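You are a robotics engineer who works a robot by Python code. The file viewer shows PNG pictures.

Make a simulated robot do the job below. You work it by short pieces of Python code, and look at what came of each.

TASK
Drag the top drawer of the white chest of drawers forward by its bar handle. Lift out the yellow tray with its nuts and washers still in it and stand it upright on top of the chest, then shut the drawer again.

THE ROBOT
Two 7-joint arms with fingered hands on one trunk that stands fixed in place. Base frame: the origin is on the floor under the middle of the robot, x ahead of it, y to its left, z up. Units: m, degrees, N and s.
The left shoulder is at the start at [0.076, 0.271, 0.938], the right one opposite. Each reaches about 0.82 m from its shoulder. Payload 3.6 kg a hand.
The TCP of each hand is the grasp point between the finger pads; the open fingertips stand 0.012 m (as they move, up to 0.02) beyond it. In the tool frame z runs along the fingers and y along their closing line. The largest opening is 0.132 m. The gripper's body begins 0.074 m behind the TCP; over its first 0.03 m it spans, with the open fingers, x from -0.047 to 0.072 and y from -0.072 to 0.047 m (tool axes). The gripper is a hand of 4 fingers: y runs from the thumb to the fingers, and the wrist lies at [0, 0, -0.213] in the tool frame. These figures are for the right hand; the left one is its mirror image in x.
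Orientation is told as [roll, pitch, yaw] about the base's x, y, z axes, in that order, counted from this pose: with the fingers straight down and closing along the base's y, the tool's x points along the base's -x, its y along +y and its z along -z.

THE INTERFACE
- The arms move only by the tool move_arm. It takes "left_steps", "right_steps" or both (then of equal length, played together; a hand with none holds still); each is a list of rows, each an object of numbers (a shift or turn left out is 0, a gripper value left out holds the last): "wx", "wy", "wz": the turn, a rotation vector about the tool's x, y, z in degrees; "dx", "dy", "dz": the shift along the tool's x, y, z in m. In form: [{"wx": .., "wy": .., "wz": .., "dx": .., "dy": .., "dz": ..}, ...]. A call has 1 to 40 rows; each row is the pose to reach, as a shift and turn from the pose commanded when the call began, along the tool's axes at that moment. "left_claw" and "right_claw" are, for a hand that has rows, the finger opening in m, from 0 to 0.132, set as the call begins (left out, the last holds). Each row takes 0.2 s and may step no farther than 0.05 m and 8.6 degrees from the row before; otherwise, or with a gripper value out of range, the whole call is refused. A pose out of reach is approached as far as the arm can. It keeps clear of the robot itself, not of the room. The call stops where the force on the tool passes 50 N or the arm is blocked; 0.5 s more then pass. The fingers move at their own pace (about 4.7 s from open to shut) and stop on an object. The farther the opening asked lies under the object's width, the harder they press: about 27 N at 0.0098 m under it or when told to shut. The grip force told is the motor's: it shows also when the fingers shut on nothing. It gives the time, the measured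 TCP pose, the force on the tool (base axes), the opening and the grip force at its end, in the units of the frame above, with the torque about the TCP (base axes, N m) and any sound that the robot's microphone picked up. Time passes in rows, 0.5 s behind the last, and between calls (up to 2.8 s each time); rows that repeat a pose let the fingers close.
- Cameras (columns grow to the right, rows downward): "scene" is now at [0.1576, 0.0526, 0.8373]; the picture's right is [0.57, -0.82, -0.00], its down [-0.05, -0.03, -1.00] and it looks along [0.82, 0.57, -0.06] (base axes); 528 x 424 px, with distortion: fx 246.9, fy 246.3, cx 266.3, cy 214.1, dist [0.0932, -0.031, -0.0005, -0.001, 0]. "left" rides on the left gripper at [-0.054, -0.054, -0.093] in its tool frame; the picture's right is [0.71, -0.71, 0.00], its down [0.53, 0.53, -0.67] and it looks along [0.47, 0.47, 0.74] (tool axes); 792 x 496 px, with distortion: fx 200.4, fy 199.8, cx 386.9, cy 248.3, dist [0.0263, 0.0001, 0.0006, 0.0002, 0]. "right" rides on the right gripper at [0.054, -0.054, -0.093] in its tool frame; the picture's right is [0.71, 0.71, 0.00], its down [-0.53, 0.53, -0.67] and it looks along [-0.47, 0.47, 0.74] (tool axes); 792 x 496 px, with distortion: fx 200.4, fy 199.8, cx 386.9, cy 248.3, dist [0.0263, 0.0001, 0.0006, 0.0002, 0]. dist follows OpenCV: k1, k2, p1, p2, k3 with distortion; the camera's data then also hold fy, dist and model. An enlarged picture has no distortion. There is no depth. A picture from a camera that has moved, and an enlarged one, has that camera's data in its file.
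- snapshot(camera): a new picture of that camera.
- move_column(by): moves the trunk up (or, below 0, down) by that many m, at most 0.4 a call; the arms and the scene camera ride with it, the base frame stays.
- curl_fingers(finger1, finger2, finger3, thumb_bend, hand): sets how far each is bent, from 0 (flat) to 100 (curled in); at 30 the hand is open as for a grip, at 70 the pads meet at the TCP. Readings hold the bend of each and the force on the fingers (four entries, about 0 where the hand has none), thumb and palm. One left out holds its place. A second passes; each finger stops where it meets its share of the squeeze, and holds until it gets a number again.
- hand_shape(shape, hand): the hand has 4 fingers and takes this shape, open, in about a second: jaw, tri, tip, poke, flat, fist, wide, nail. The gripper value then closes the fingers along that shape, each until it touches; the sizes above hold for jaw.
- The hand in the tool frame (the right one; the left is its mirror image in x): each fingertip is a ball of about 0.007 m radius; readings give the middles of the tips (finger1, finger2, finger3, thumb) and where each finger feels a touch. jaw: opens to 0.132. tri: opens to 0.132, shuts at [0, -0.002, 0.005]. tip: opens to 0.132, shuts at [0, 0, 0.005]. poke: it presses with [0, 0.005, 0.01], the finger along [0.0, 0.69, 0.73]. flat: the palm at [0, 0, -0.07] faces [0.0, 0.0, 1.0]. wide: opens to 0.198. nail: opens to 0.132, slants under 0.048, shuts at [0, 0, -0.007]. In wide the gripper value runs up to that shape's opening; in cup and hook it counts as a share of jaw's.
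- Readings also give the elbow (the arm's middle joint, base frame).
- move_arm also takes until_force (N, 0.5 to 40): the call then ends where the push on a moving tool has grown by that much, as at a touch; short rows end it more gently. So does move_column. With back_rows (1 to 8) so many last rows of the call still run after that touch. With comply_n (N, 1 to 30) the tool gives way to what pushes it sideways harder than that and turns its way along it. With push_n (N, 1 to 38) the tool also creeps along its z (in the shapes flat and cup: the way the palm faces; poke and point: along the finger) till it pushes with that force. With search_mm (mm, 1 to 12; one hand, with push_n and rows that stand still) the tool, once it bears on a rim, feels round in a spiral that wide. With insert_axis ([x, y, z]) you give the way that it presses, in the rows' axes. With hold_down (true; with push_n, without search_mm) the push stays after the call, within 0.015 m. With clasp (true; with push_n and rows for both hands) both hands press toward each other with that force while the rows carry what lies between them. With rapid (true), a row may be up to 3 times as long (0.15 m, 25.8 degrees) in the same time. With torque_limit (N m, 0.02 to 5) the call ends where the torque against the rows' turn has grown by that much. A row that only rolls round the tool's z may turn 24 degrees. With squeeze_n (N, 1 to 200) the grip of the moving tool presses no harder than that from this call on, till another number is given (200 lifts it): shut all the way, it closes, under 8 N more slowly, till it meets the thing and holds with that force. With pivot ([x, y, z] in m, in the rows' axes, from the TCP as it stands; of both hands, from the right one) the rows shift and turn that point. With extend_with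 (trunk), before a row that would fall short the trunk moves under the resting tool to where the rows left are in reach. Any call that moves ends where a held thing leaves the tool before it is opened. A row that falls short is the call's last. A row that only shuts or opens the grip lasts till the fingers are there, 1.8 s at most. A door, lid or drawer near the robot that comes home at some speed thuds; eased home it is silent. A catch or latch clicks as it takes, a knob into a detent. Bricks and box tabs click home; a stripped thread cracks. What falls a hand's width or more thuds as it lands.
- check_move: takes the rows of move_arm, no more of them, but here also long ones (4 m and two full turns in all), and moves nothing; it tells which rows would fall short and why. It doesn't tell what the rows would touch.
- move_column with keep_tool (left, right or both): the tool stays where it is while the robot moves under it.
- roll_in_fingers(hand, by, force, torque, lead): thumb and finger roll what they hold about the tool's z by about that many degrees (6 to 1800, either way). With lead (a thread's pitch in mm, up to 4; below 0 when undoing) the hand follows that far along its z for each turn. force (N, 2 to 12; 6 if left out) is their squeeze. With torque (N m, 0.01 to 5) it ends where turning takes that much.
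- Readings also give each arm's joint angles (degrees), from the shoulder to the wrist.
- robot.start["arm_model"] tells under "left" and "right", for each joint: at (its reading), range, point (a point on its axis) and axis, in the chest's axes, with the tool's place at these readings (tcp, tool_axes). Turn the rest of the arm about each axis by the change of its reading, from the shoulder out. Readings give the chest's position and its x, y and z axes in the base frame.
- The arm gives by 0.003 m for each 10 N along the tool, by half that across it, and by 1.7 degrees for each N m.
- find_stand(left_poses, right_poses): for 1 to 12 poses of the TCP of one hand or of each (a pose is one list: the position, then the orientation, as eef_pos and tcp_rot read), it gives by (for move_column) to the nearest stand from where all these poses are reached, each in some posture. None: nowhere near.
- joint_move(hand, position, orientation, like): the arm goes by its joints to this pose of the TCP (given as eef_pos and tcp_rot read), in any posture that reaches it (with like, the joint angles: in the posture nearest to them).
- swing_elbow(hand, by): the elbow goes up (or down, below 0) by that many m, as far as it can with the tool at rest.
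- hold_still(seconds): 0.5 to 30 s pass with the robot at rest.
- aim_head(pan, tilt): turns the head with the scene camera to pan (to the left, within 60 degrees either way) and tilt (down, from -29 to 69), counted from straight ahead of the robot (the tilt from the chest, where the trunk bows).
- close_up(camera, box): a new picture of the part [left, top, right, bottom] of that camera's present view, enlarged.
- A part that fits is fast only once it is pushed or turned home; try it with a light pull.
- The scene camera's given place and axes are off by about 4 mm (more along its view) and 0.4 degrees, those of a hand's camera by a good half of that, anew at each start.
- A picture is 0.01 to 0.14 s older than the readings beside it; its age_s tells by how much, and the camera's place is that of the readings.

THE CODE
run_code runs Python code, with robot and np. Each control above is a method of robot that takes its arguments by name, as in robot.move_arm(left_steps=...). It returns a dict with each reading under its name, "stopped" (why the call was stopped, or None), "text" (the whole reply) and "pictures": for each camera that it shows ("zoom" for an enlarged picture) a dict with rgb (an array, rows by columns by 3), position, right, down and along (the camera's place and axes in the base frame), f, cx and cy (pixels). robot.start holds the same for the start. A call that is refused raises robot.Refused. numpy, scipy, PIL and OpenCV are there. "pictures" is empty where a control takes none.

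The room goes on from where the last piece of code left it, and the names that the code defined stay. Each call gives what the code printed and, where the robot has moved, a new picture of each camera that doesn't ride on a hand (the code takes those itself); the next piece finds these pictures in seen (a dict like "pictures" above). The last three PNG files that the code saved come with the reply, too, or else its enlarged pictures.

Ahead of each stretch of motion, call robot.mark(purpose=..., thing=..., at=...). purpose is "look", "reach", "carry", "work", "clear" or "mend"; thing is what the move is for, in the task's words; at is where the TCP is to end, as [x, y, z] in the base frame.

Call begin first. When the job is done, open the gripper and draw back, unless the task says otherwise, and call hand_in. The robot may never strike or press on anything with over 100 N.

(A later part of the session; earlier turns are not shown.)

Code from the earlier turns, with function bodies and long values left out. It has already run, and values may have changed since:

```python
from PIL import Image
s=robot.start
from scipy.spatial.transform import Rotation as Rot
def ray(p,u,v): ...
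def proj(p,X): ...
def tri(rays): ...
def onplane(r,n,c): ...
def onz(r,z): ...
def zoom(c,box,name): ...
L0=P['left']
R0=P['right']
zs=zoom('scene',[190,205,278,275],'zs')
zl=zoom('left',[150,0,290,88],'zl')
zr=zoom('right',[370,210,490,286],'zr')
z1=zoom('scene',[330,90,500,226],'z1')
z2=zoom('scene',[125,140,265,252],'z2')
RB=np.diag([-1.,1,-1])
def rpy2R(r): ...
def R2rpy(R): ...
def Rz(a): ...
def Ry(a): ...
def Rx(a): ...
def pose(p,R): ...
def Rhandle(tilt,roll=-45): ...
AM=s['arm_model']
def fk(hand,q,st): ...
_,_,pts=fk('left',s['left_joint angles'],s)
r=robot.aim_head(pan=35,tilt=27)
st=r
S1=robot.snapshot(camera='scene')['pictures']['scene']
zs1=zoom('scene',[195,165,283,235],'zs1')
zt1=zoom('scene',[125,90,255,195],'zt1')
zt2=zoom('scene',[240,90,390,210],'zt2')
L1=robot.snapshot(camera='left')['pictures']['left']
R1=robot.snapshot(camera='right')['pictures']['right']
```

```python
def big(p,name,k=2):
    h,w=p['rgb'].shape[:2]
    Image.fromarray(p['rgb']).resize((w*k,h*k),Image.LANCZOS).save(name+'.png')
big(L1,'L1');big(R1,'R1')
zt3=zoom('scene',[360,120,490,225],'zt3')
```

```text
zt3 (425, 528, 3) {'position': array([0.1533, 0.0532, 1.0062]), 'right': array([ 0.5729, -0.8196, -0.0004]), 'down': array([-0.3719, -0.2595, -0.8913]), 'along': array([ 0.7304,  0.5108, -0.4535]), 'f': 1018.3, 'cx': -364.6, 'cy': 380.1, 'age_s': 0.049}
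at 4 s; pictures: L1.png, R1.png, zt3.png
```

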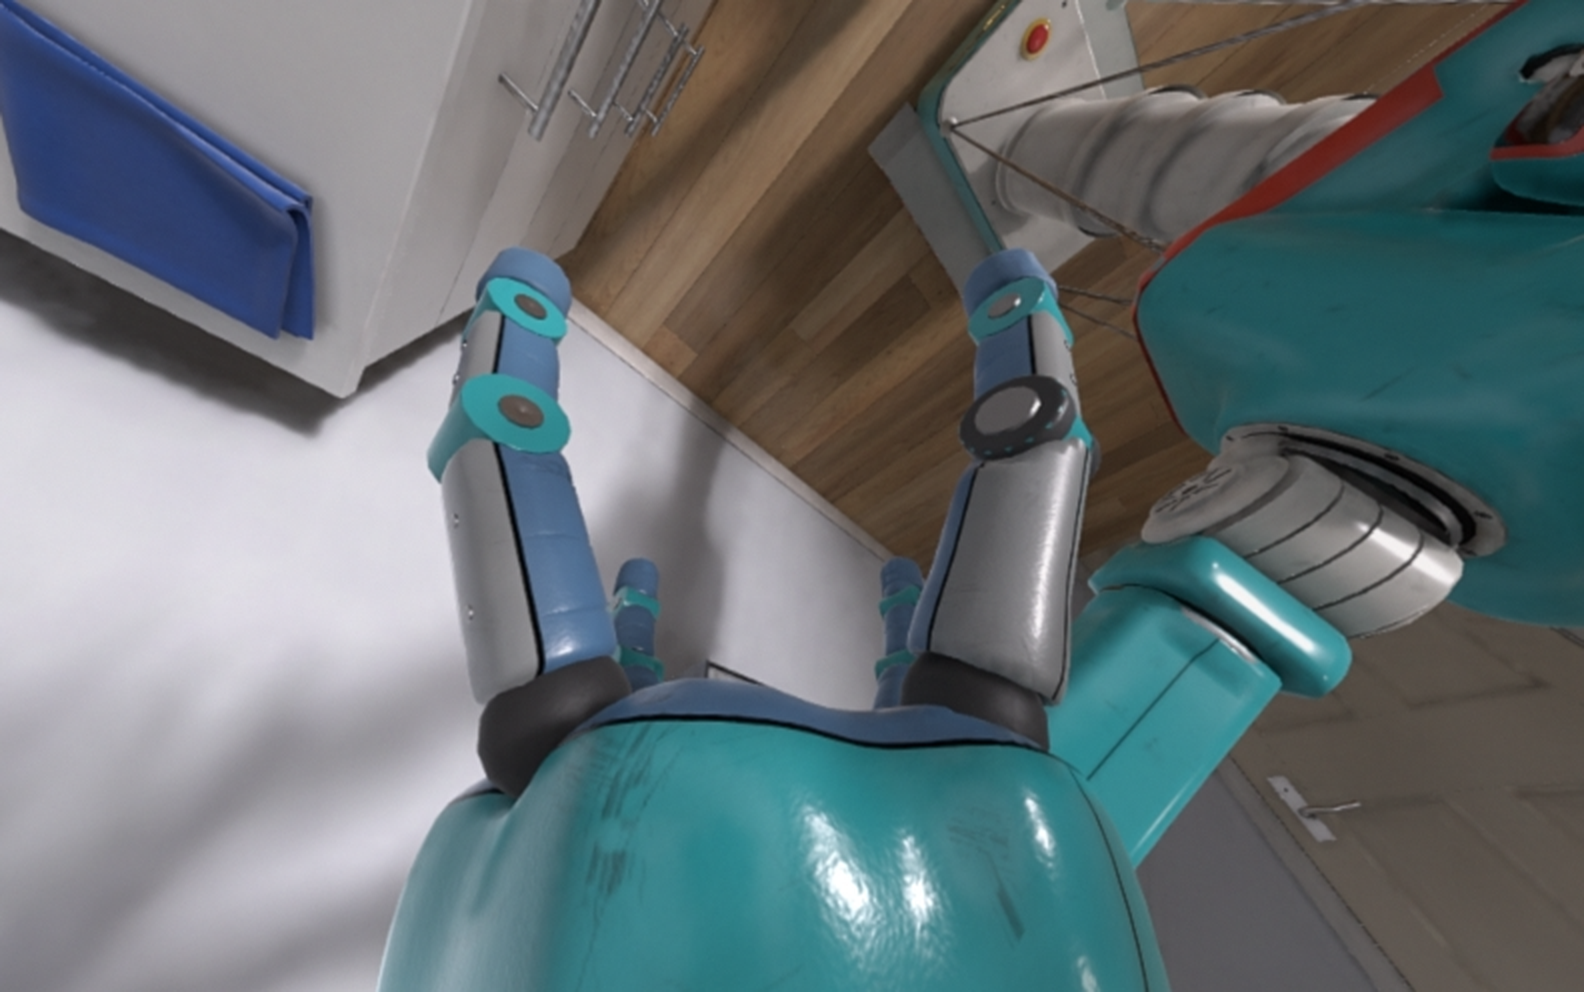

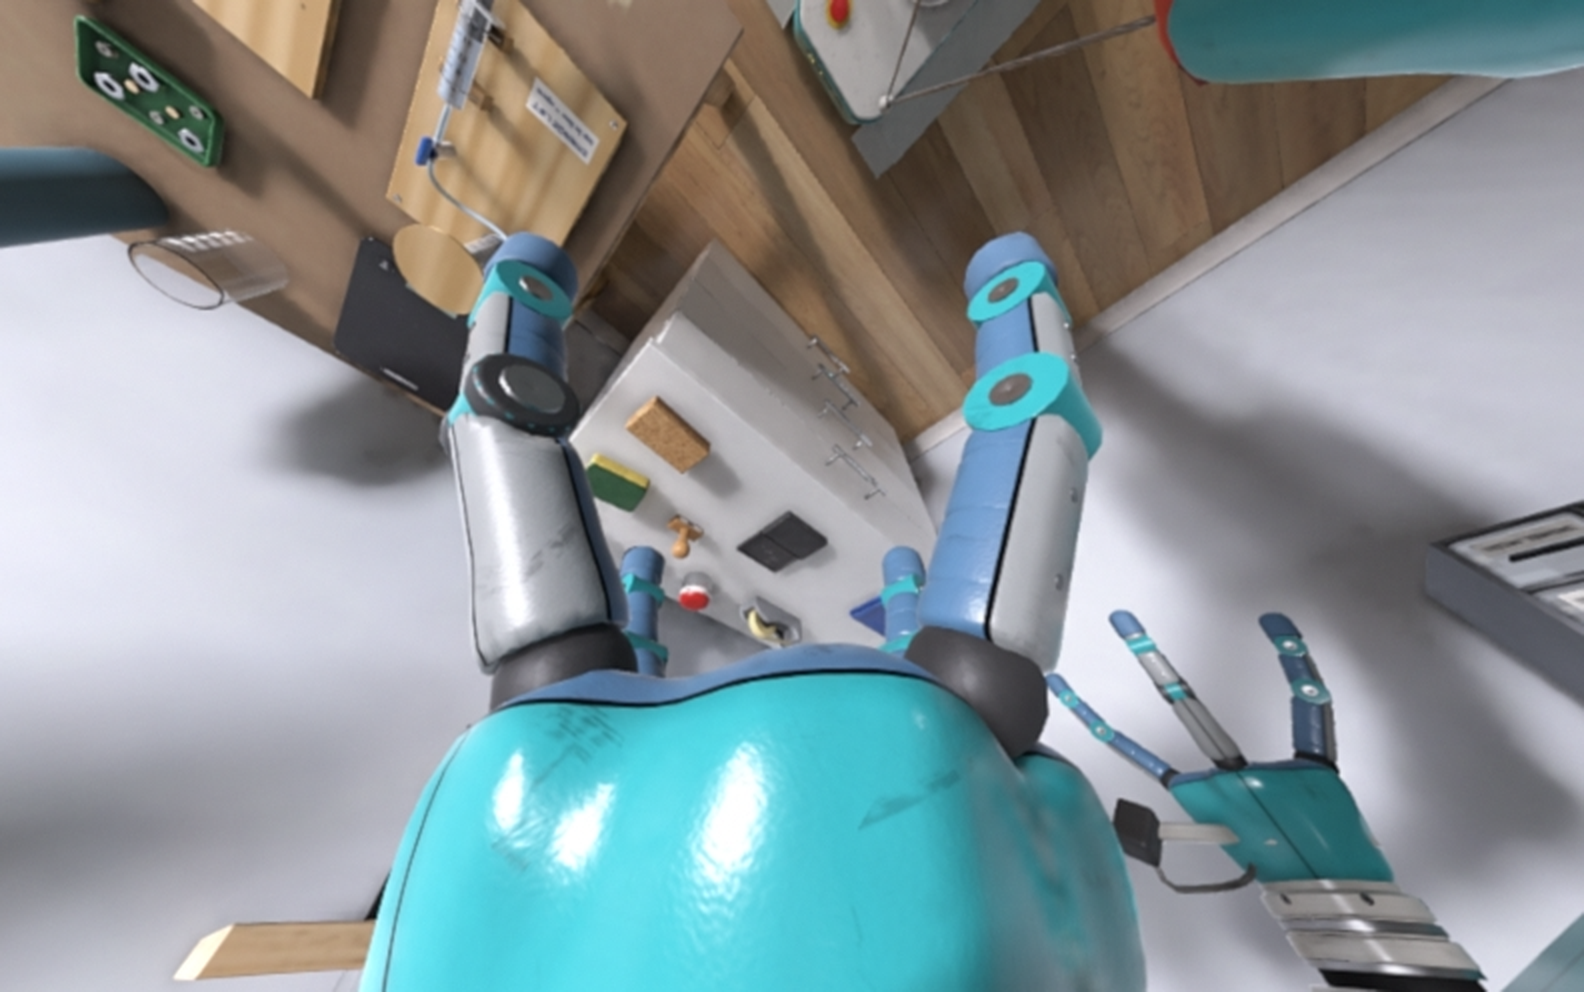

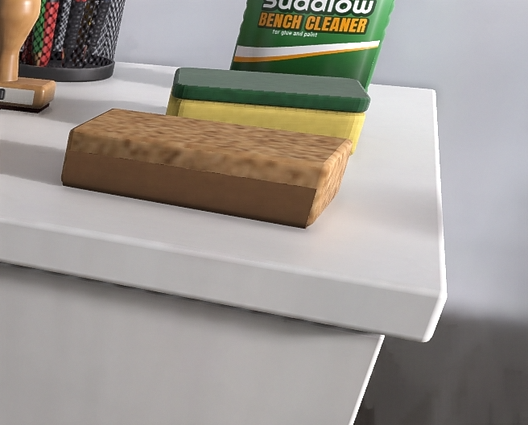

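```python
zg=zoom('right',[10,0,142,88],'zg')
zr1=zoom('right',[285,160,485,330],'zr1')
zl1=zoom('left',[220,0,352,83],'zl1')
```

```text
zg (498, 792, 3) {'position': array([ 0.3647, -0.0289,  1.3741]), 'right': array([-0.7079,  0.7063,  0.0023]), 'down': array([0.5249, 0.5239, 0.6708]), 'along': array([ 0.4726,  0.4761, -0.7416]), 'f': 1165.1, 'cx': 2066.0, 'cy': 1356.4, 'age_s': 0.048}
zr1 (498, 792, 3) {'position': array([ 0.3647, -0.0289,  1.3741]), 'right': array([-0.7079,  0.7063,  0.0023]), 'down': array([0.5249, 0.5239, 0.6708]), 'along': array([ 0.4726,  0.4761, -0.7416]), 'f': 588.4, 'cx': 401.5, 'cy': 258.8, 'age_s': 0.048}
zl1 (498, 792, 3) {'position': array([0.4265, 0.3599, 1.315 ]), 'right': array([-0.7074, -0.7068,  0.0025]), 'down': array([-0.5239,  0.5267,  0.6694]), 'along': array([-0.4745,  0.4722, -0.7429]), 'f': 1240.1, 'cx': 1000.4, 'cy': 1489.6, 'age_s': 0.048}
at 4 s; pictures: zg.png, zr1.png, zl1.png
```

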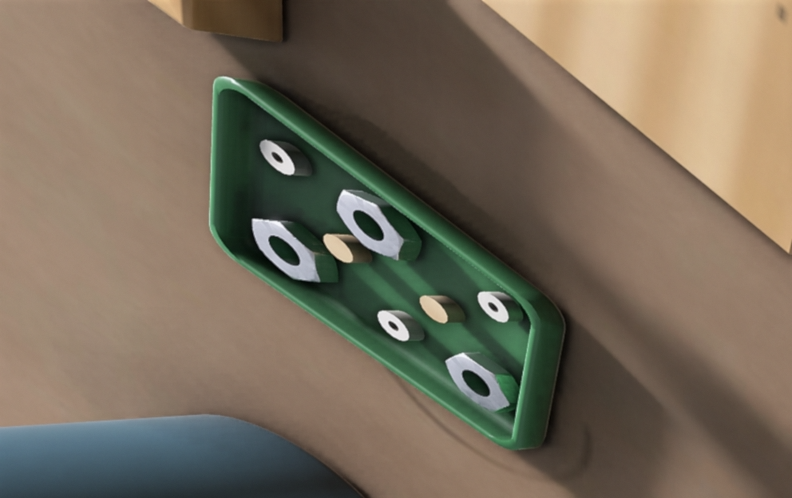

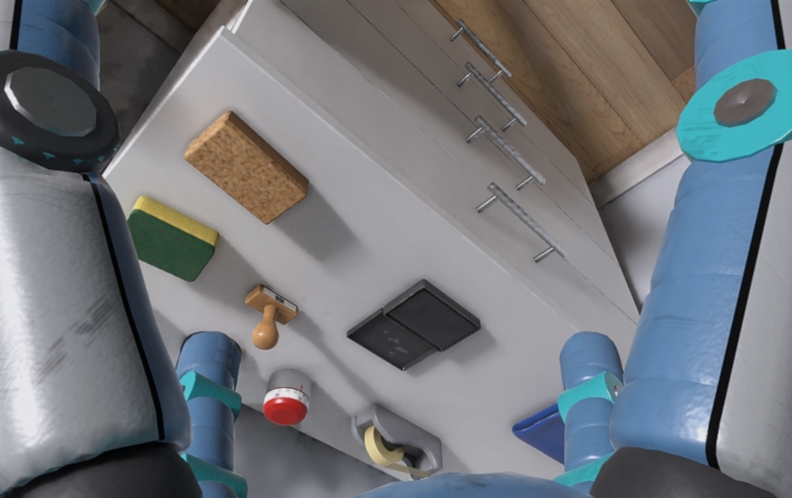

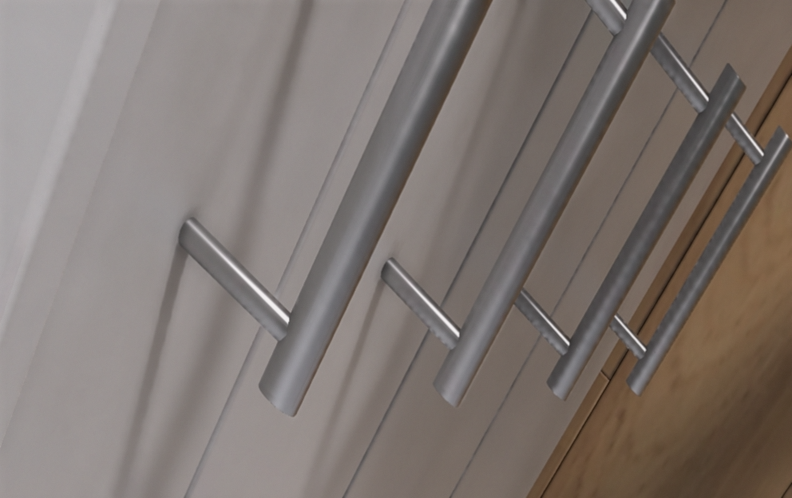

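```python
from scipy.optimize import least_squares
OBS=[]
def ob(name,cam,p,u,v): OBS.append((name,cam,p,u,v))
ob('hl','scene',zs,85,176);ob('hl','left',zl,290,384);ob('hl','scene',zs1,95,166);ob('hl','left',zl1,277,400);ob('hl','right',zr1,564,253)
ob('fl','scene',zs,189,167);ob('fl','left',zl,113,126);ob('fl','scene',zs1,187,150);ob('fl','left',zl1,188,232);ob('fl','right',zr1,536,259.5)
ob('hr','scene',zs,409,208);ob('hr','right',zr,366,341);ob('hr','scene',zs1,397,252);ob('hr','right',zr1,492,186.5)
ob('fr','scene',zs,427,190);ob('fr','right',zr,329,398);ob('fr','scene',zs1,411,210);ob('fr','right',zr1,478,210.5)
ob('FL','scene',z2,42,207);ob('FL','scene',zt1,41,187);ob('FL','left',L0,148/2-.25,513/2-.25);ob('FL','left',L1,343/2-.25,399/2-.25)
ob('FR','scene',z1,479,284);ob('FR','scene',zt3,444,292);ob('FR','right',zr1,221,31);ob('FR','right',R0,604/2-.25,428/2-.25)
ob('padFR','scene',zt2,186,198);ob('padFR','right',zr1,423,285)
ob('corkFR','scene',zt3,314,190);ob('corkFR','right',zr1,226,119)
CE={c:np.zeros(6) for c in ('scene','left','right')}
def corr(p,cam,e=None):
    e=CE[cam] if e is None else e
    M=np.stack([p['right'],p['down'],p['along']],1)
    M2=M@Rot.from_rotvec(e[3:]).as_matrix()
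    q=dict(p);q['position']=np.array(p['position'])+M@e[:3];q['right'],q['down'],q['along']=M2.T
    return q
def BA(extra=None):
    names=sorted(set(o[0] for o in OBS))
    X0=np.array([tri([ray(o[2],o[3],o[4]) for o in OBS if o[0]==n])[0] for n in names])
    cams=['scene','left','right']
    loc=[]
    for n,c,p,u,v in OBS:
        M=np.stack([p['right'],p['down'],p['along']],1);o,d=ray(p,u,v);loc.append((names.index(n),cams.index(c),M,o,np.linalg.solve(M,d)))
    def f(x):
        E=x[:18].reshape(3,6);X=x[18:].reshape(-1,3);res=[]
        Rs=[Rot.from_rotvec(e[3:]).as_matrix() for e in E]
        for i,c,M,o,dl in loc:
            oo=o+M@E[c,:3];d=M@Rs[c]@dl;w=X[i]-oo
            res+=list(np.cross(w,d)/(0.0007+0.0015*np.linalg.norm(w)))
        for c in range(3):
            k=1 if c==0 else .6
            res+=list(E[c,:3]/(np.array([.003,.003,.005])*k))+list(E[c,3:]/(np.radians(.35)*k))
        if extra: res+=list(extra(dict(zip(names,X))))
        return np.array(res)
    sol=least_squares(f,np.r_[np.zeros(18),X0.ravel()],x_scale=.001)
    for i,c in enumerate(cams): CE[c]=sol.x[6*i:6*i+6]
    print('cost',sol.cost,len(sol.fun));print({c:(CE[c][:3].round(4),np.degrees(CE[c][3:]).round(2)) for c in cams})
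    print(np.linalg.norm(sol.fun[:3*len(OBS)].reshape(-1,3),axis=1).round(1))
    return dict(zip(names,sol.x[18:].reshape(-1,3)))
ex=lambda D:[(D['hl'][2]-D['hr'][2])/.0003,(D['hl'][2]-D['fl'][2])/.0003,(D['hl'][2]-D['fr'][2])/.0003,(D['FL'][2]-D['FR'][2])/.001]
D=BA(ex)
for k,v in D.items(): print(k,v)
ZT=(D['FL'][2]+D['FR'][2])/2
for n,p,c,uv in [('pad',zt2,'scene',[(61,203),(186,220),(271,187)]),('padtop',zr1,'right',[(423,280),(481,322),(404,371),(347,335)]),('cloth',zt1,'scene',[(130,184),(272,200),(403,171)]),('clothL',L1,'left',[(156,98),(156,169),(0,0)]),('tape',zt2,'scene',[(56,142),(178,154)]),('cork',zt3,'scene',[(62,184),(306,227)]),('stamp',zt2,'scene',[(367,196),(441,204)]),('back',zt3,'scene',[(434,90)])]:
    print(n,[onz(ray(corr(p,c),*a),ZT) for a in uv])
```

```text
cost 7.395634733196459 112
{'scene': (array([0.0024, 0.0016, 0.0012]), array([0.07, 0.29, 0.48])), 'left': (array([0.0008, 0.0001, 0.0011]), array([0.03, 0.11, 0.12])), 'right': (array([ 0.0005,  0.0011, -0.0006]), array([-0.26,  0.14, -0.01]))}
[0.9 0.4 0.5 0.4 1.1 0.8 0.4 0.3 0.7 0.6 0.2 0.2 0.4 0.9 0.4 0.1 0.3 0.1
 0.3 0.3 0.3 0.5 0.1 0.6 0.4 0.5 0.6 0.7 0.3 0.3]
FL [0.6206 0.9016 0.859 ]
FR [0.6169 0.0041 0.8593]
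corkFR [0.6754 0.0531 0.8766]
fl [0.6302 0.516  0.7506]
fr [0.631  0.3881 0.7506]
hl [0.5921 0.5363 0.7506]
hr [0.5935 0.3693 0.7506]
padFR [0.6962 0.3462 0.8759]
pad [array([0.7011, 0.4577, 0.8591]), array([0.7044, 0.3511, 0.8591]), array([0.8436, 0.3495, 0.8591])]
padtop [array([0.7015, 0.351 , 0.8591]), array([0.7008, 0.4615, 0.8591]), array([0.8468, 0.4648, 0.8591]), array([0.8451, 0.3539, 0.8591])]
cloth [array([0.6676, 0.8477, 0.8591]), array([0.6838, 0.6918, 0.8591]), array([0.8397, 0.7008, 0.8591])]
clothL [array([0.6773, 0.6811, 0.8591]), array([0.6571, 0.8367, 0.8591]), array([0.831 , 0.6952, 0.8591])]
tape [array([0.9409, 0.641 , 0.8591]), array([0.9438, 0.4936, 0.8591])]
cork [array([0.6899, 0.1592, 0.8591]), array([0.6791, 0.0523, 0.8591])]
stamp [array([0.8516, 0.2723, 0.8591]), array([0.8536, 0.2164, 0.8591])]
back [array([1.0746, 0.0029, 0.8591])]
at 4 s; pictures: none, as the robot has not moved
```

```python
from scipy.interpolate import CubicSpline, PchipInterpolator
from scipy.ndimage import gaussian_filter1d
from scipy.spatial.transform import Slerp
def cur(st,h='left'): return np.array(st[h+'_eef_pos']),rpy2R(st[h+'_tcp_rot'])
def dense(p0,R0,wps,vmax=.04,wmax=7.,blend=0.0,ramp=3,nmin=2):
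    Ps=[np.array(p0,float)]+[np.array(w[0],float) for w in wps];Rs=[R0]+[w[1] for w in wps]
    T=[0]
    for i in range(1,len(Ps)):
        T.append(T[-1]+max(np.linalg.norm(Ps[i]-Ps[i-1])/vmax,np.degrees(Rot.from_matrix(Rs[i-1].T@Rs[i]).magnitude())/wmax,1e-3))
    T=np.array(T);N=600;t=np.linspace(0,T[-1],N)
    X=np.stack([np.interp(t,T,np.array(Ps)[:,k]) for k in range(3)],1)
    W=(Rot.from_matrix(R0).inv()*Slerp(T,Rot.from_matrix(np.array(Rs)))(t)).as_rotvec()
    Y=np.c_[X,W]
    if blend>0:
        sg=blend/(t[1]-t[0]);Yp=np.r_[2*Y[0]-Y[:0:-1],Y,2*Y[-1]-Y[-2::-1]]
        Y=gaussian_filter1d(Yp,sg,axis=0)[N-1:2*N-1]
    n=nmin
    while True:
        v=np.minimum(1,np.minimum(np.arange(1,n+1),np.arange(n,0,-1))/ramp)
        if v.sum()>=T[-1]: break
        n+=1
    tt=np.cumsum(v)/v.sum()*T[-1]
    Z=np.stack([np.interp(tt,t,Y[:,k]) for k in range(6)],1)
    return [(z[:3],R0@Rot.from_rotvec(z[3:]).as_matrix()) for z in Z]
def rows(p0,R0,poses):
    out=[]
    for p,R in poses:
        d=R0.T@(np.array(p)-p0);w=Rot.from_matrix(R0.T@R).as_rotvec(degrees=True)
        out.append(dict(dx=float(d[0]),dy=float(d[1]),dz=float(d[2]),wx=float(w[0]),wy=float(w[1]),wz=float(w[2])))
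    return out
def show(r,h='left'):
    print('\n'.join(l for l in r['text'].split('\n') if not l.startswith('right' if h=='left' else 'left')))
H=np.array([.5928,.4528,.7506])
p0,R0_=cur(st)
for tilt in (0,10):
  for roll in (-45,45):
    Rh=Rhandle(tilt,roll)
    G=H+Rh[:,2]*.012
    w=[(G-Rh[:,2]*.07,Rh),(G,Rh)]+[(G-[d,0,0],Rh) for d in (.1,.2,.25,.3,.35,.4)]
    print(tilt,roll,robot.check_move(left_steps=rows(p0,R0_,w))['text'])
```

```text
0 -45 left hand would fall short: row 1 (row 1: joint 5 at its end (1 is at the shoulder); short by 0.195 m and 39.0 degrees; another posture of the arm reaches the last pose; with extend_with the robot looks for a place from which the rows are in reach)
left fingertips at the last pose, as now bent (base frame): [[0.21, 0.504, 0.804], [0.21, 0.504, 0.701], [0.211, 0.401, 0.701], [0.21, 0.4, 0.804]]
0 45 left hand would fall short: row 1 (row 1: joint 5 at its end (1 is at the shoulder); short by 0.192 m and 38.0 degrees; another posture of the arm reaches the last pose; with extend_with the robot looks for a place from which the rows are in reach)
left fingertips at the last pose, as now bent (base frame): [[0.21, 0.4, 0.804], [0.21, 0.504, 0.804], [0.21, 0.504, 0.701], [0.211, 0.401, 0.701]]
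10 -45 left hand would fall short: row 1 (row 1: joint 5 at its end (1 is at the shoulder); short by 0.163 m and 30.0 degrees; another posture of the arm reaches the last pose; with extend_with the robot looks for a place from which the rows are in reach)
left fingertips at the last pose, as now bent (base frame): [[0.219, 0.504, 0.8], [0.201, 0.504, 0.699], [0.202, 0.401, 0.699], [0.219, 0.4, 0.8]]
10 45 left hand would fall short: row 1 (row 1: joint 5 at its end (1 is at the shoulder); short by 0.161 m and 30.0 degrees; another posture of the arm reaches the last pose; with extend_with the robot looks for a place from which the rows are in reach)
left fingertips at the last pose, as now bent (base frame): [[0.219, 0.4, 0.8], [0.219, 0.504, 0.8], [0.201, 0.504, 0.699], [0.202, 0.401, 0.699]]
at 4 s; pictures: scene
```

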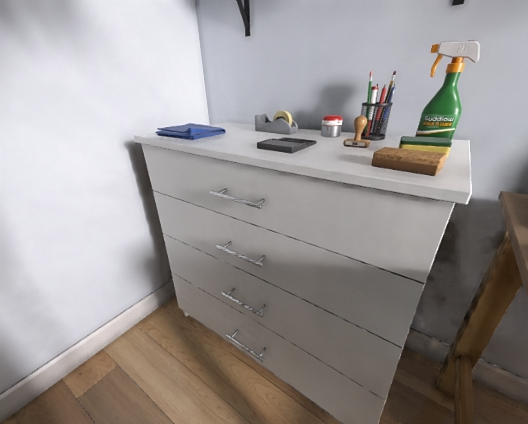

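```python
LIM=np.array(AM['left']['range'])
def ik(p,R,q0,st,h='left',w=1e-3,elb=None):
    q0=np.array(q0,float)
    def f(q):
        t,T,pts=fk(h,q,st)
        r=np.r_[(t-p)*10,Rot.from_matrix(T.T@R).as_rotvec()*2,np.radians(q-q0)*w]
        if elb is not None: r=np.r_[r,(pts[3][elb[0]]-elb[1])*.3]
        return r
    sol=least_squares(f,np.clip(q0,LIM[:,0]+.1,LIM[:,1]-.1),bounds=(LIM[:,0],LIM[:,1]),max_nfev=60)
    return sol.x,np.linalg.norm(sol.fun[:6]),fk(h,sol.x,st)[2]
Rh=Rhandle(10,-45);G=H+Rh[:,2]*.012
for P_ in (G-Rh[:,2]*.09,G,G-[.15,0,0],G-[.3,0,0]):
    print(P_)
    for ey in (.35,.42,.5):
        for q0 in ([30,20,-20,60,-20,-40,0],[30,20,-20,60,150,40,0]):
            q,e,pts=ik(P_,Rh,q0,st,elb=(1,ey));print('  ',q.round(0),round(e,3),pts[3])
```

```text
[0.516  0.4528 0.7641]
   [  76.   59. -147.   96.  -41.  -79.  -57.] 0.001 [0.2789 0.4903 1.0867]
   [ -5.  36.  -5.  96. 164.   8.   7.] 0.002 [0.0214 0.4661 0.8503]
   [  76.   59. -147.   96.  -41.  -79.  -57.] 0.001 [0.2789 0.4904 1.0868]
   [ -5.  36.  -5.  96. 164.   8.   7.] 0.001 [0.0215 0.4664 0.8505]
   [  74.   61. -143.   97.  -43.  -77.  -59.] 0.0 [0.2691 0.5001 1.0843]
   [ -3.  45. -14.  96. 129.  14.  51.] 0.0 [0.0314 0.4998 0.8782]
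[0.6046 0.4528 0.7485]
   [  12.   33.   -9.   75.  -18.   -3. -172.] 0.002 [0.1129 0.4476 0.85  ]
   [ 12.  33.  -8.  75. 164.   3.   6.] 0.002 [0.1128 0.4471 0.8497]
   [  12.   33.   -9.   75.  -18.   -3. -172.] 0.001 [0.1129 0.4479 0.8502]
   [ 12.  33.  -8.  75. 164.   3.   6.] 0.001 [0.1129 0.4474 0.8499]
   [ 18.  49. -33.  76. -70. -18. -98.] 0.0 [0.1342 0.5002 0.9018]
   [ 18.  48. -33.  76. 110.  18.  82.] 0.0 [0.134  0.4998 0.9014]
[0.4546 0.4528 0.7485]
   [ -15.   33.   -1.  102.  -21.   -4. -172.] 0.002 [-0.0375  0.4515  0.8486]
   [-15.  33.  -1. 102. 164.   4.   3.] 0.002 [-0.0377  0.4502  0.8478]
   [ -15.   33.   -1.  102.  -20.   -4. -172.] 0.001 [-0.0374  0.4518  0.8488]
   [-15.  33.  -1. 102. 164.   4.   3.] 0.001 [-0.0376  0.4505  0.848 ]
   [ -11.   53.  -21.  102.  -73.  -23. -103.] 0.001 [-0.0068  0.5251  0.9087]
   [-14.  45. -13. 102. 109.  15.  69.] 0.0 [-0.023   0.4999  0.8842]
[0.3046 0.4528 0.7485]
   [ -41.   32.    2.  114. -153.  -10.  -41.] 0.003 [-0.1673  0.4333  0.9065]
   [-40.  27.   6. 114.  -8.   9. 172.] 0.001 [-0.17    0.4116  0.8944]
   [ -40.   44.   -7.  114. -112.  -20.  -75.] 0.003 [-0.1499  0.483   0.9369]
   [-41.  30.   4. 114.   8.   9. 157.] 0.0 [-0.169   0.4216  0.8999]
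   [-37.  58. -19. 115. -96. -34. -83.] 0.002 [-0.1123  0.5318  0.9716]
   [-40.  49. -10. 114.  74.  24. 101.] 0.0 [-0.1395  0.5002  0.9484]
at 4 s; pictures: none, as the robot has not moved
```

```python
Rh=Rhandle(0,-45);G=H+Rh[:,2]*.012
PRE=G-Rh[:,2]*.11
q1,e,pts=ik(PRE,Rh,[0,50,-25,95,-60,-25,-100],st,elb=(1,.52));print(q1.round(1),e,pts[3])
q0=np.array(st['left_joint angles'])
def simj(q0,q1,st,n=13,r=.073):
    for a in np.linspace(0,1,n):
        t,T,pts=fk('left',q0+(q1-q0)*a,st)
        tips=np.array([t+T@np.array(v) for v in ([r,0,.005],[-r,0,.005],[0,r,.005],[0,-r,.005])])
        print(round(a,2),t.round(3),'z',T[:,2].round(2),'tip maxx %.3f minz %.3f'%(tips[:,0].max(),tips[:,2].min()),'elb',pts[3].round(2))
simj(q0,q1,st)
print(R2rpy(Rh), np.abs(rpy2R(R2rpy(Rh))-Rh).max())
# wall at left
print([onz(ray(corr(S1,'scene'),u/3,v/3),0) for u,v in ((0,1262),(515,885))])
```

```text
[ -0.4  52.  -31.2  89.8 -93.9 -33.6 -79.5] 1.533339907859449e-06 [0.0431 0.52   0.8998]
0.0 [0.372 0.415 1.225] z [-0. -0. -1.] tip maxx 0.445 minz 1.219 elb [0.14 0.52 1.3 ]
0.08 [0.431 0.39  1.183] z [ 0.09 -0.06 -0.99] tip maxx 0.504 minz 1.171 elb [0.17 0.52 1.29]
0.17 [0.484 0.365 1.135] z [ 0.17 -0.14 -0.98] tip maxx 0.557 minz 1.117 elb [0.2  0.52 1.27]
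0.25 [0.529 0.339 1.085] z [ 0.25 -0.23 -0.94] tip maxx 0.600 minz 1.060 elb [0.22 0.52 1.24]
0.33 [0.564 0.315 1.035] z [ 0.33 -0.34 -0.88] tip maxx 0.633 minz 1.003 elb [0.24 0.52 1.2 ]
0.42 [0.59  0.293 0.986] z [ 0.41 -0.44 -0.8 ] tip maxx 0.657 minz 0.948 elb [0.25 0.52 1.16]
0.5 [0.607 0.279 0.941] z [ 0.5  -0.52 -0.7 ] tip maxx 0.670 minz 0.897 elb [0.25 0.52 1.11]
0.58 [0.616 0.274 0.9  ] z [ 0.59 -0.57 -0.57] tip maxx 0.675 minz 0.853 elb [0.24 0.53 1.07]
0.67 [0.616 0.283 0.864] z [ 0.7  -0.57 -0.44] tip maxx 0.669 minz 0.814 elb [0.22 0.53 1.02]
0.75 [0.607 0.306 0.831] z [ 0.8  -0.51 -0.31] tip maxx 0.652 minz 0.779 elb [0.18 0.53 0.98]
0.83 [0.586 0.343 0.8  ] z [ 0.9  -0.39 -0.19] tip maxx 0.620 minz 0.748 elb [0.14 0.53 0.95]
0.92 [0.55  0.394 0.773] z [ 0.97 -0.21 -0.09] tip maxx 0.570 minz 0.720 elb [0.1  0.53 0.92]
1.0 [0.495 0.453 0.751] z [ 1. -0.  0.] tip maxx 0.500 minz 0.699 elb [0.04 0.52 0.9 ]
[-90. -45.  90.] 3.3306690738754696e-16
[array([0.0409, 1.049 , 0.    ]), array([0.7006, 1.0526, 0.    ])]
at 4 s; pictures: none, as the robot has not moved
```

```python
for (pm,tilt,yaw) in (([.42,.44,.86],45,0),([.44,.43,.82],35,-10),([.44,.42,.80],25,-15),([.44,.42,.80],20,-25)):
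    Rm=Rz(yaw)@Rhandle(tilt,-35)
    ps=dense(p0,R0_,[(pm,Rm)])
    c=robot.check_move(left_steps=rows(p0,R0_,ps));print(pm,tilt,yaw,c['text'].split('\n')[0],list(c.keys()))
    ps=dense(p0,R0_,[(pm,Rm),(PRE,Rh)],blend=1.)
    c=robot.check_move(left_steps=rows(p0,R0_,ps+[(G,Rh),(G-[.15,0,0],Rh),(G-[.3,0,0],Rh)]));print('   all:',len(ps),c['text'].split('\n')[0])
    for ey in (.5,.55):
        qm,e,pts=ik(np.array(pm),Rm,[20,60,-40,110,-100,30,-70],st,elb=(1,ey));print('   ',qm.round(0),round(e,4),pts[3])
```

```text
[0.42, 0.44, 0.86] 45 0 every row is in reach ['stopped', 'text', 'every row is in reach', 'left fingertips at the last pose, as now bent (base frame)', 'pictures']
   all: 18 left hand would fall short: row 11 (row 11: joint 5 at its end (1 is at the shoulder); short by 0.016 m and 4.0 degrees; another posture of the arm reaches the last pose; with extend_with the robot looks for a place from which the rows are in reach)
    [  -5.   42.   15.  131. -141.   78.  -39.] 0.0 [0.0189 0.5    0.8787]
    [  -9.   58.    9.  131. -139.   67.  -25.] 0.0 [0.0108 0.55   0.9414]
[0.44, 0.43, 0.82] 35 -10 left hand would fall short: row 11 (row 11: joint 5 at its end (1 is at the shoulder); short by 0.02 m and 3.0 degrees; another posture of the arm reaches the last pose; with extend_with the robot looks for a place from which the rows are in reach) ['stopped', 'text', 'left hand would fall short', 'left fingertips at the last pose, as now bent (base frame)', 'pictures']
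   all: 18 left hand would fall short: row 11 (row 11: joint 5 at its end (1 is at the shoulder); short by 0.033 m and 6.0 degrees; another posture of the arm reaches the last pose; with extend_with the robot looks for a place from which the rows are in reach)
    [ -12.   43.   10.  122. -136.   51.  -52.] 0.0 [-0.0121  0.5     0.8822]
    [ -13.   59.    1.  122. -140.   40.  -35.] 0.0 [-0.0069  0.55    0.9442]
[0.44, 0.42, 0.8] 25 -15 left hand would fall short: row 10 (row 10: joint 5 at its end (1 is at the shoulder); short by 0.02 m and 3.0 degrees; another posture of the arm reaches the last pose; with extend_with the robot looks for a place from which the rows are in reach) ['stopped', 'text', 'left hand would fall short', 'left fingertips at the last pose, as now bent (base frame)', 'pictures']
   all: 18 left hand would fall short: row 10 (row 10: joint 5 at its end (1 is at the shoulder); short by 0.012 m and 2.0 degrees; another posture of the arm reaches the last pose; with extend_with the robot looks for a place from which the rows are in reach)
    [ -16.   44.    5.  116. -127.   30.  -65.] 0.0 [-0.0342  0.5     0.8872]
    [ -16.   59.   -6.  116. -145.   18.  -35.] 0.0 [-0.0187  0.5498  0.9469]
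[0.44, 0.42, 0.8] 20 -25 left hand would fall short: row 10, 11, 12, 13 (row 10: the arm can't take that pose from this posture; short by 0.027 m and 5.0 degrees; another posture of the arm reaches the last pose; with extend_with the robot looks for a place from which the rows are in reach) ['stopped', 'text', 'left hand would fall short', 'left fingertips at the last pose, as now bent (base frame)', 'pictures']
   all: 18 left hand would fall short: row 10, 11, 12, 13, 14, 15, 16, 17, 18, 19, 20, 21 (row 10: joint 3 at its end (1 is at the shoulder); short by 0.026 m and 4.0 degrees; another posture of the arm reaches the last pose; with extend_with the robot looks for a place from which the rows are in reach)
    [ -15.   44.    8.  109.  -92.   30. -102.] 0.0 [-0.0304  0.5     0.8862]
    [ -16.   59.   -5.  109.  -76.   13. -107.] 0.0 [-0.0174  0.5499  0.9467]
at 4 s; pictures: scene
```

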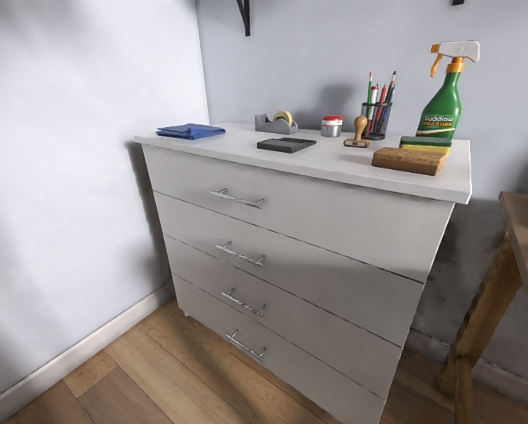

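```python
pm=np.array([.41,.44,.88]);Rm=Rhandle(50,-25)
for ez in (.95,1.08):
    qm,e,pts=ik(pm,Rm,[0,70,0,130,-140,60,-30],st,elb=(2,ez));print(qm.round(0),round(e,4),pts[3])
    simj(qm,q1,st,9,.04)
ps=dense(p0,R0_,[(pm,Rm)])
print(len(ps),robot.check_move(left_steps=rows(p0,R0_,ps))['text'])
```

```text
[  -6.   60.   12.  132. -132.   76.  -36.] 0.0 [0.0247 0.5557 0.95  ]
0.0 [0.41 0.44 0.88] z [ 0.64 -0.   -0.77] tip maxx 0.441 minz 0.853 elb [0.02 0.56 0.95]
0.12 [0.434 0.408 0.859] z [ 0.68 -0.18 -0.71] tip maxx 0.465 minz 0.833 elb [0.03 0.55 0.94]
0.25 [0.454 0.383 0.844] z [ 0.72 -0.32 -0.61] tip maxx 0.485 minz 0.818 elb [0.03 0.55 0.94]
0.38 [0.472 0.368 0.832] z [ 0.77 -0.4  -0.5 ] tip maxx 0.501 minz 0.805 elb [0.03 0.54 0.93]
0.5 [0.487 0.365 0.821] z [ 0.83 -0.42 -0.37] tip maxx 0.513 minz 0.791 elb [0.03 0.54 0.92]
0.62 [0.499 0.372 0.808] z [ 0.89 -0.39 -0.25] tip maxx 0.521 minz 0.777 elb [0.04 0.53 0.92]
0.75 [0.505 0.391 0.791] z [ 0.94 -0.3  -0.15] tip maxx 0.523 minz 0.761 elb [0.04 0.53 0.91]
0.88 [0.505 0.419 0.772] z [ 0.98 -0.16 -0.07] tip maxx 0.516 minz 0.742 elb [0.04 0.52 0.91]
1.0 [0.495 0.453 0.751] z [ 1. -0.  0.] tip maxx 0.500 minz 0.722 elb [0.04 0.52 0.9 ]
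[ -11.   86.    2.  132. -130.   54.  -15.] 0.0 [0.0318 0.5954 1.08  ]
0.0 [0.41 0.44 0.88] z [ 0.64 -0.   -0.77] tip maxx 0.441 minz 0.853 elb [0.03 0.6  1.08]
0.12 [0.425 0.423 0.859] z [ 0.67 -0.16 -0.73] tip maxx 0.456 minz 0.833 elb [0.03 0.59 1.06]
0.25 [0.441 0.41  0.844] z [ 0.71 -0.29 -0.64] tip maxx 0.472 minz 0.818 elb [0.03 0.59 1.03]
0.38 [0.457 0.403 0.832] z [ 0.77 -0.36 -0.52] tip maxx 0.486 minz 0.804 elb [0.03 0.58 1.01]
0.5 [0.473 0.403 0.822] z [ 0.83 -0.39 -0.39] tip maxx 0.499 minz 0.792 elb [0.03 0.57 0.98]
0.62 [0.486 0.409 0.81 ] z [ 0.9  -0.35 -0.27] tip maxx 0.508 minz 0.779 elb [0.03 0.56 0.96]
0.75 [0.495 0.421 0.794] z [ 0.95 -0.27 -0.15] tip maxx 0.511 minz 0.764 elb [0.04 0.55 0.94]
0.88 [0.498 0.436 0.775] z [ 0.99 -0.15 -0.06] tip maxx 0.509 minz 0.745 elb [0.04 0.54 0.92]
1.0 [0.495 0.453 0.751] z [ 1. -0.  0.] tip maxx 0.500 minz 0.722 elb [0.04 0.52 0.9 ]
11 every row is in reach
left fingertips at the last pose, as now bent (base frame): [[0.464, 0.471, 0.921], [0.39, 0.506, 0.859], [0.363, 0.409, 0.836], [0.437, 0.374, 0.899]]
at 4 s; pictures: scene
```

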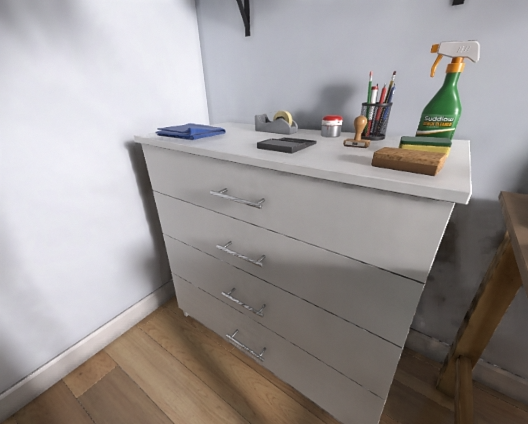

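```python
robot.mark(purpose="reach",thing="bar handle of the top drawer",at=[float(x) for x in G])
r=robot.move_arm(left_steps=rows(p0,R0_,ps),left_claw=0.06);st=r;show(r)
qm=np.array(r['left_joint angles'])
mx=max(fk('left',qm+(q1-qm)*a,st)[0][0] for a in np.linspace(0,1,15));print('max x',mx)
if r['stopped'] is None and mx<.53:
    r=robot.joint_move(hand='left',position=[float(x) for x in PRE],orientation=[float(x) for x in R2rpy(Rh)],like=[float(x) for x in q1]);st=r;show(r)
L2=robot.snapshot(camera='left')['pictures']['left'];big(L2,'L2')
```

```text
time: 7.4
left_eef_pos: [0.4117, 0.4403, 0.883]
left_tcp_rot: [-19.4, -35.6, 31.4]
left_ft_force: [0.4, 1.0, -0.2]
left_moment: [0.0, -0.01, 0.0]
left_gripper_width: 0.0593
left_gripper_force: 0.0
left_shape: jaw
left_bend: [52.0, 52.0, 52.0, 52.0]
left_finger forces: [0.1, 0.1, 0.1, 0.1, 0.0, 0.0]
left_fingertips: [[-0.0372, -0.0001, 0.0058], [0.0002, 0.036, 0.0046], [0.0373, 0.0001, 0.0052], [0.0002, -0.0371, 0.005]]
left_joint angles: [92.8, 108.7, -118.3, 134.4, -143.7, 35.8, 10.0]
left_elbow: [0.0736, 0.5787, 1.2068]
left joints allow a turn about the tool's z of: [180.0, -160.0]
trunk travel left (down, up): [-0.382, 0.294]
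chest position: [0.0106, 0.0007, 1.104]
chest axes: [[0.9989, -0.0001, -0.047], [0.0001, 1.0, -0.0001], [0.047, 0.0001, 0.9989]]
head pan, tilt: [35.0, 26.9]
max x 0.5259032836009949
time: 11.8
left_eef_pos: [0.4946, 0.4531, 0.7504]
left_tcp_rot: [-89.8, -45.0, 89.7]
left_ft_force: [-0.4, 0.0, 0.1]
left_moment: [0.01, 0.0, -0.01]
left_gripper_width: 0.0594
left_gripper_force: 0.0
left_shape: jaw
left_bend: [52.0, 52.0, 52.0, 52.0]
left_finger forces: [0.1, 0.1, 0.0, 0.1, 0.0, 0.0]
left_fingertips: [[-0.0372, -0.0001, 0.0058], [0.0003, 0.0369, 0.005], [0.0373, 0.0001, 0.0052], [0.0002, -0.0371, 0.005]]
left_joint angles: [-0.3, 52.7, -31.7, 90.0, -93.4, -33.9, -79.4]
left_elbow: [0.0418, 0.5206, 0.9015]
trunk travel left (down, up): [-0.382, 0.294]
chest position: [0.0109, 0.0003, 1.1038]
chest axes: [[0.9989, -0.0001, -0.0468], [0.0001, 1.0, -0.0001], [0.0468, 0.0001, 0.9989]]
head pan, tilt: [35.0, 26.9]
at 12 s; pictures: scene, L2.png
```

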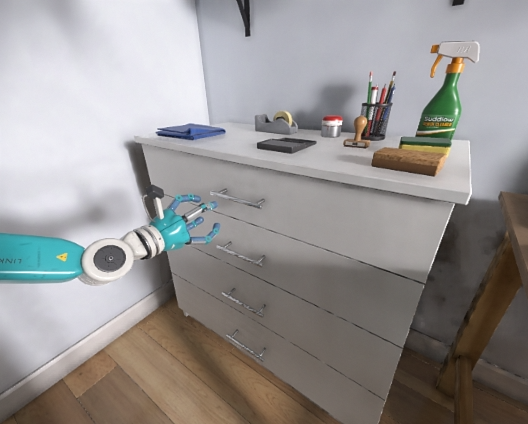

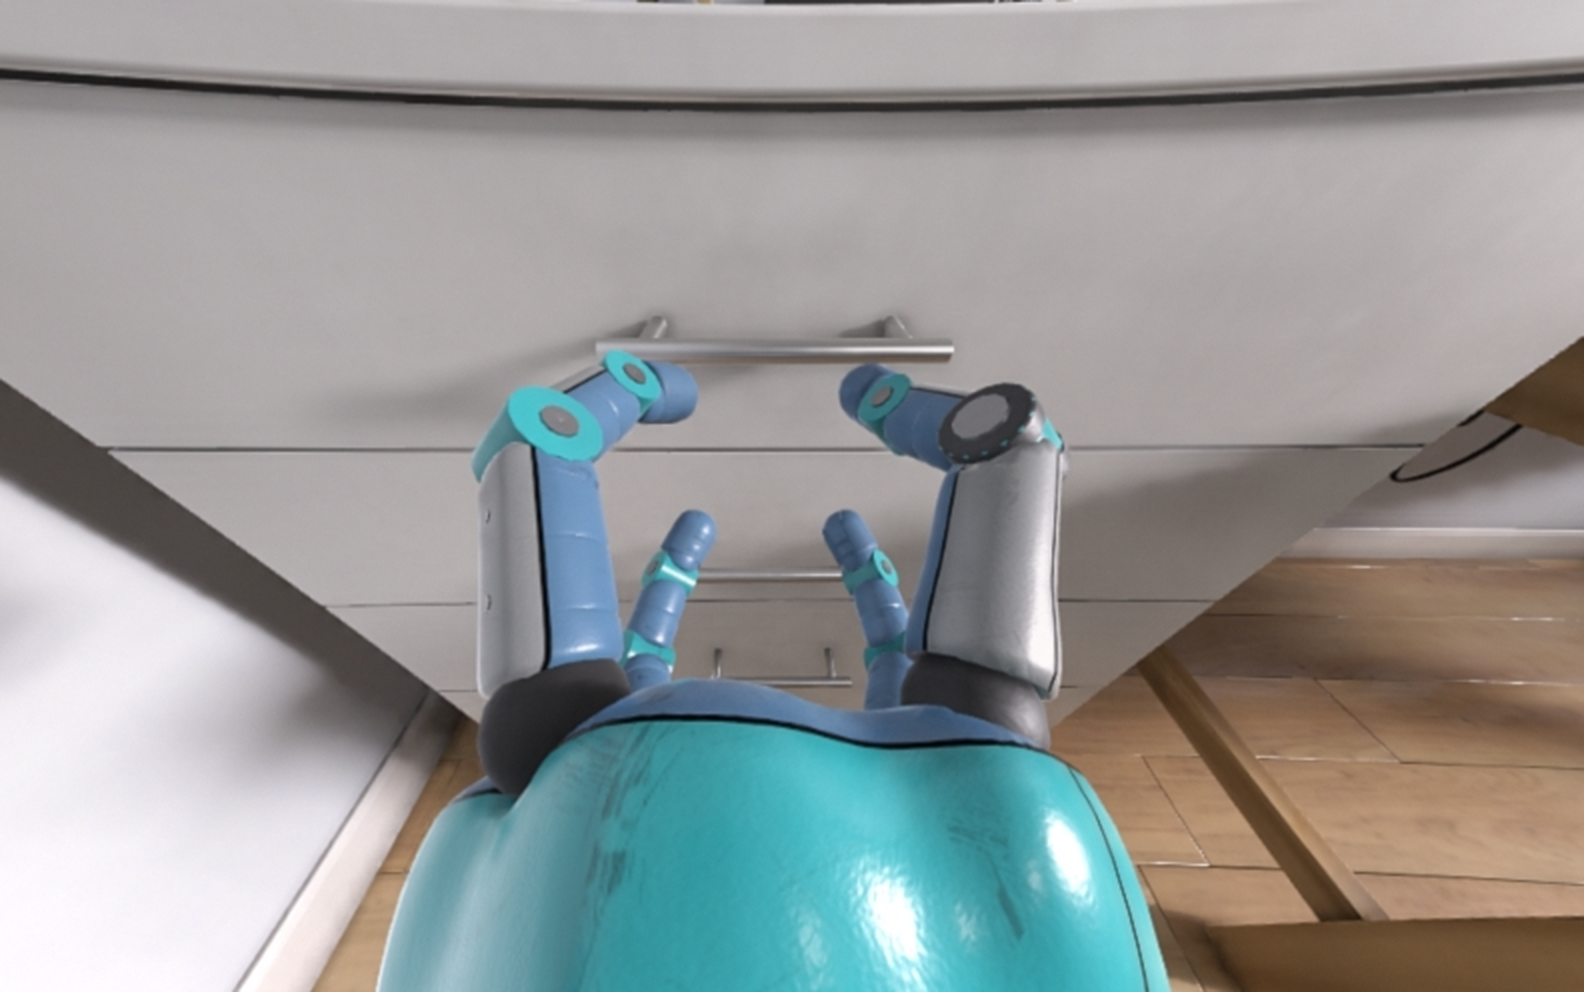

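```python
zl2=zoom('left',[285,110,489,238],'zl2')
zh=zoom('scene',[135,175,235,255],'zh')
print(proj(corr(zl2,'left'),np.array([D[k] for k in ('hl','hr','fl','fr')])))
p0,R0_=cur(st)
for d in (.25,.3,.35,.4):
    w=[(G,Rh)]+[(G-[x,0,0],Rh) for x in np.arange(.025,d+.001,.025)]
    print(d,robot.check_move(left_steps=rows(p0,R0_,w))['text'].split('\n')[0])
```

```text
zl2 (498, 792, 3) {'position': array([0.4019, 0.4518, 0.825 ]), 'right': array([-0.0035, -1.    ,  0.0001]), 'down': array([-0.6701,  0.0022, -0.7422]), 'along': array([ 0.7422, -0.0027, -0.6701]), 'f': 783.1, 'cx': 395.7, 'cy': 537.3, 'age_s': 0.042}
zh (425, 528, 3) {'position': array([0.1531, 0.0532, 1.0069]), 'right': array([ 0.5729, -0.8196, -0.0003]), 'down': array([-0.3719, -0.2596, -0.8912]), 'along': array([ 0.7304,  0.5108, -0.4535]), 'f': 1313.6, 'cx': 687.7, 'cy': 207.6, 'age_s': 0.043}
[[ 38.3049 240.0763]
 [725.0299 236.3086]
 [156.7456 186.7689]
 [615.4818 184.8927]]
0.25 every row is in reach
0.3 every row is in reach
0.35 every row is in reach
0.4 every row is in reach
at 12 s; pictures: scene, zl2.png, zh.png
```

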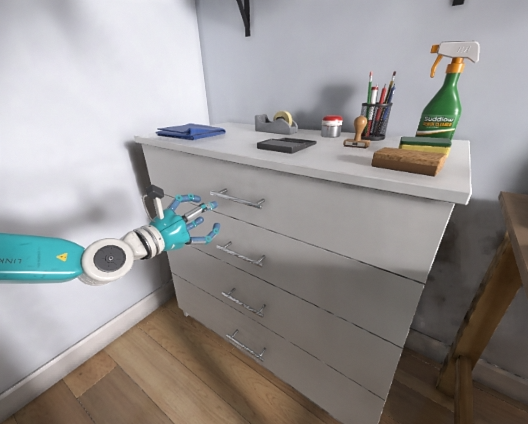

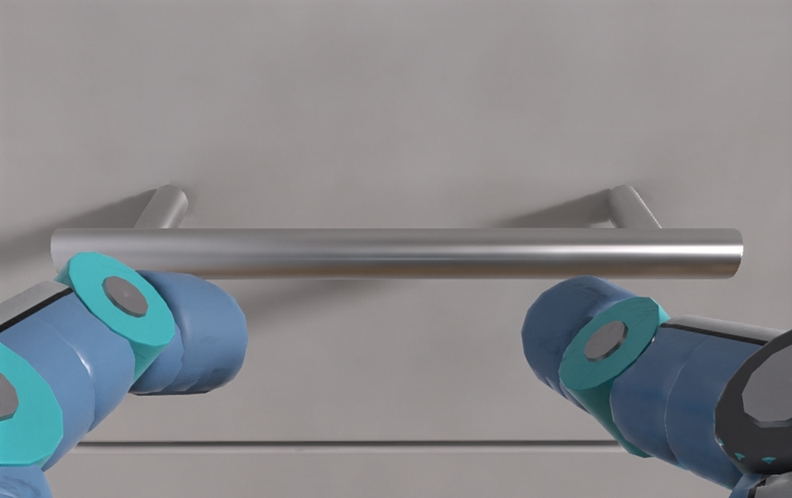

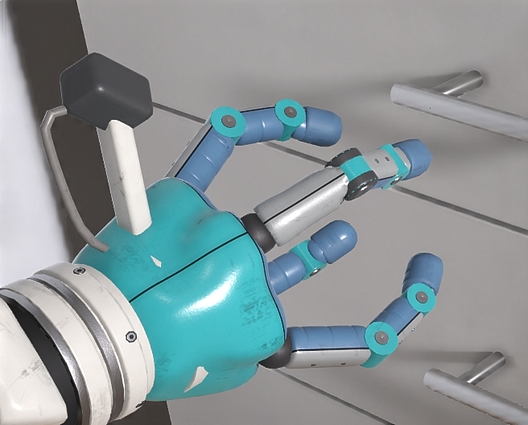

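```python
ob('hl','left',zl2,55,253);ob('hr','left',zl2,739,253);ob('fl','left',zl2,171,202);ob('fr','left',zl2,625,201)
tips=np.array([p0+R0_@np.array(t) for t in st['left_fingertips']]);print(tips)
print(proj(corr(zl2,'left'),tips),proj(corr(L2,'left'),tips)*2+.5,proj(corr(zh,'scene'),tips))
D=BA(ex)
for k,v in D.items(): print(k,v)
print(proj(corr(zl2,'left'),tips),proj(corr(L2,'left'),tips)*2+.5,proj(corr(zh,'scene'),tips))
```

```text
[[0.5005 0.4793 0.7768]
 [0.4996 0.479  0.7241]
 [0.4997 0.4268 0.7239]
 [0.4996 0.4267 0.7765]]
[[178.245  310.0592]
 [234.4552 590.7291]
 [528.3505 589.7281]
 [573.7725 314.1315]] [[662.5955 380.7433]
 [691.6746 524.4088]
 [842.2641 523.8883]
 [865.7462 382.8838]] [[331.1449 129.0091]
 [344.9755 236.3869]
 [428.2706 268.2564]
 [416.3055 158.4236]]
cost 10.163653264253933 124
{'scene': (array([0.0036, 0.0024, 0.0017]), array([0.03, 0.42, 0.52])), 'left': (array([ 0.0001, -0.0024,  0.0009]), array([0.12, 0.15, 0.2 ])), 'right': (array([-0.0001,  0.0003, -0.0003]), array([-0.18,  0.02,  0.  ]))}
[1.  0.3 0.6 0.6 1.1 0.7 0.3 0.4 0.8 0.9 0.1 0.4 0.2 1.  0.4 0.2 0.1 0.1
 0.3 0.4 0.3 0.5 0.2 0.8 0.5 0.6 0.6 0.6 0.2 0.3 0.4 0.4 0.5 0.4]
FL [0.6222 0.8977 0.8577]
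FR [0.6175 0.0022 0.858 ]
corkFR [0.6758 0.0509 0.8754]
fl [0.6316 0.5135 0.7495]
fr [0.6314 0.3854 0.7495]
hl [0.5938 0.5339 0.7495]
hr [0.5936 0.3663 0.7495]
padFR [0.6968 0.3437 0.8747]
[[183.6155 331.0386]
 [238.4975 606.3005]
 [531.9271 604.8397]
 [578.1172 334.6705]] [[665.4025 391.5326]
 [693.742  532.3665]
 [844.1069 531.6133]
 [867.9505 393.424 ]] [[324.9487 126.2386]
 [339.0216 233.8441]
 [422.3723 265.6104]
 [410.1623 155.5511]]
at 12 s; pictures: none, as the robot has not moved
```

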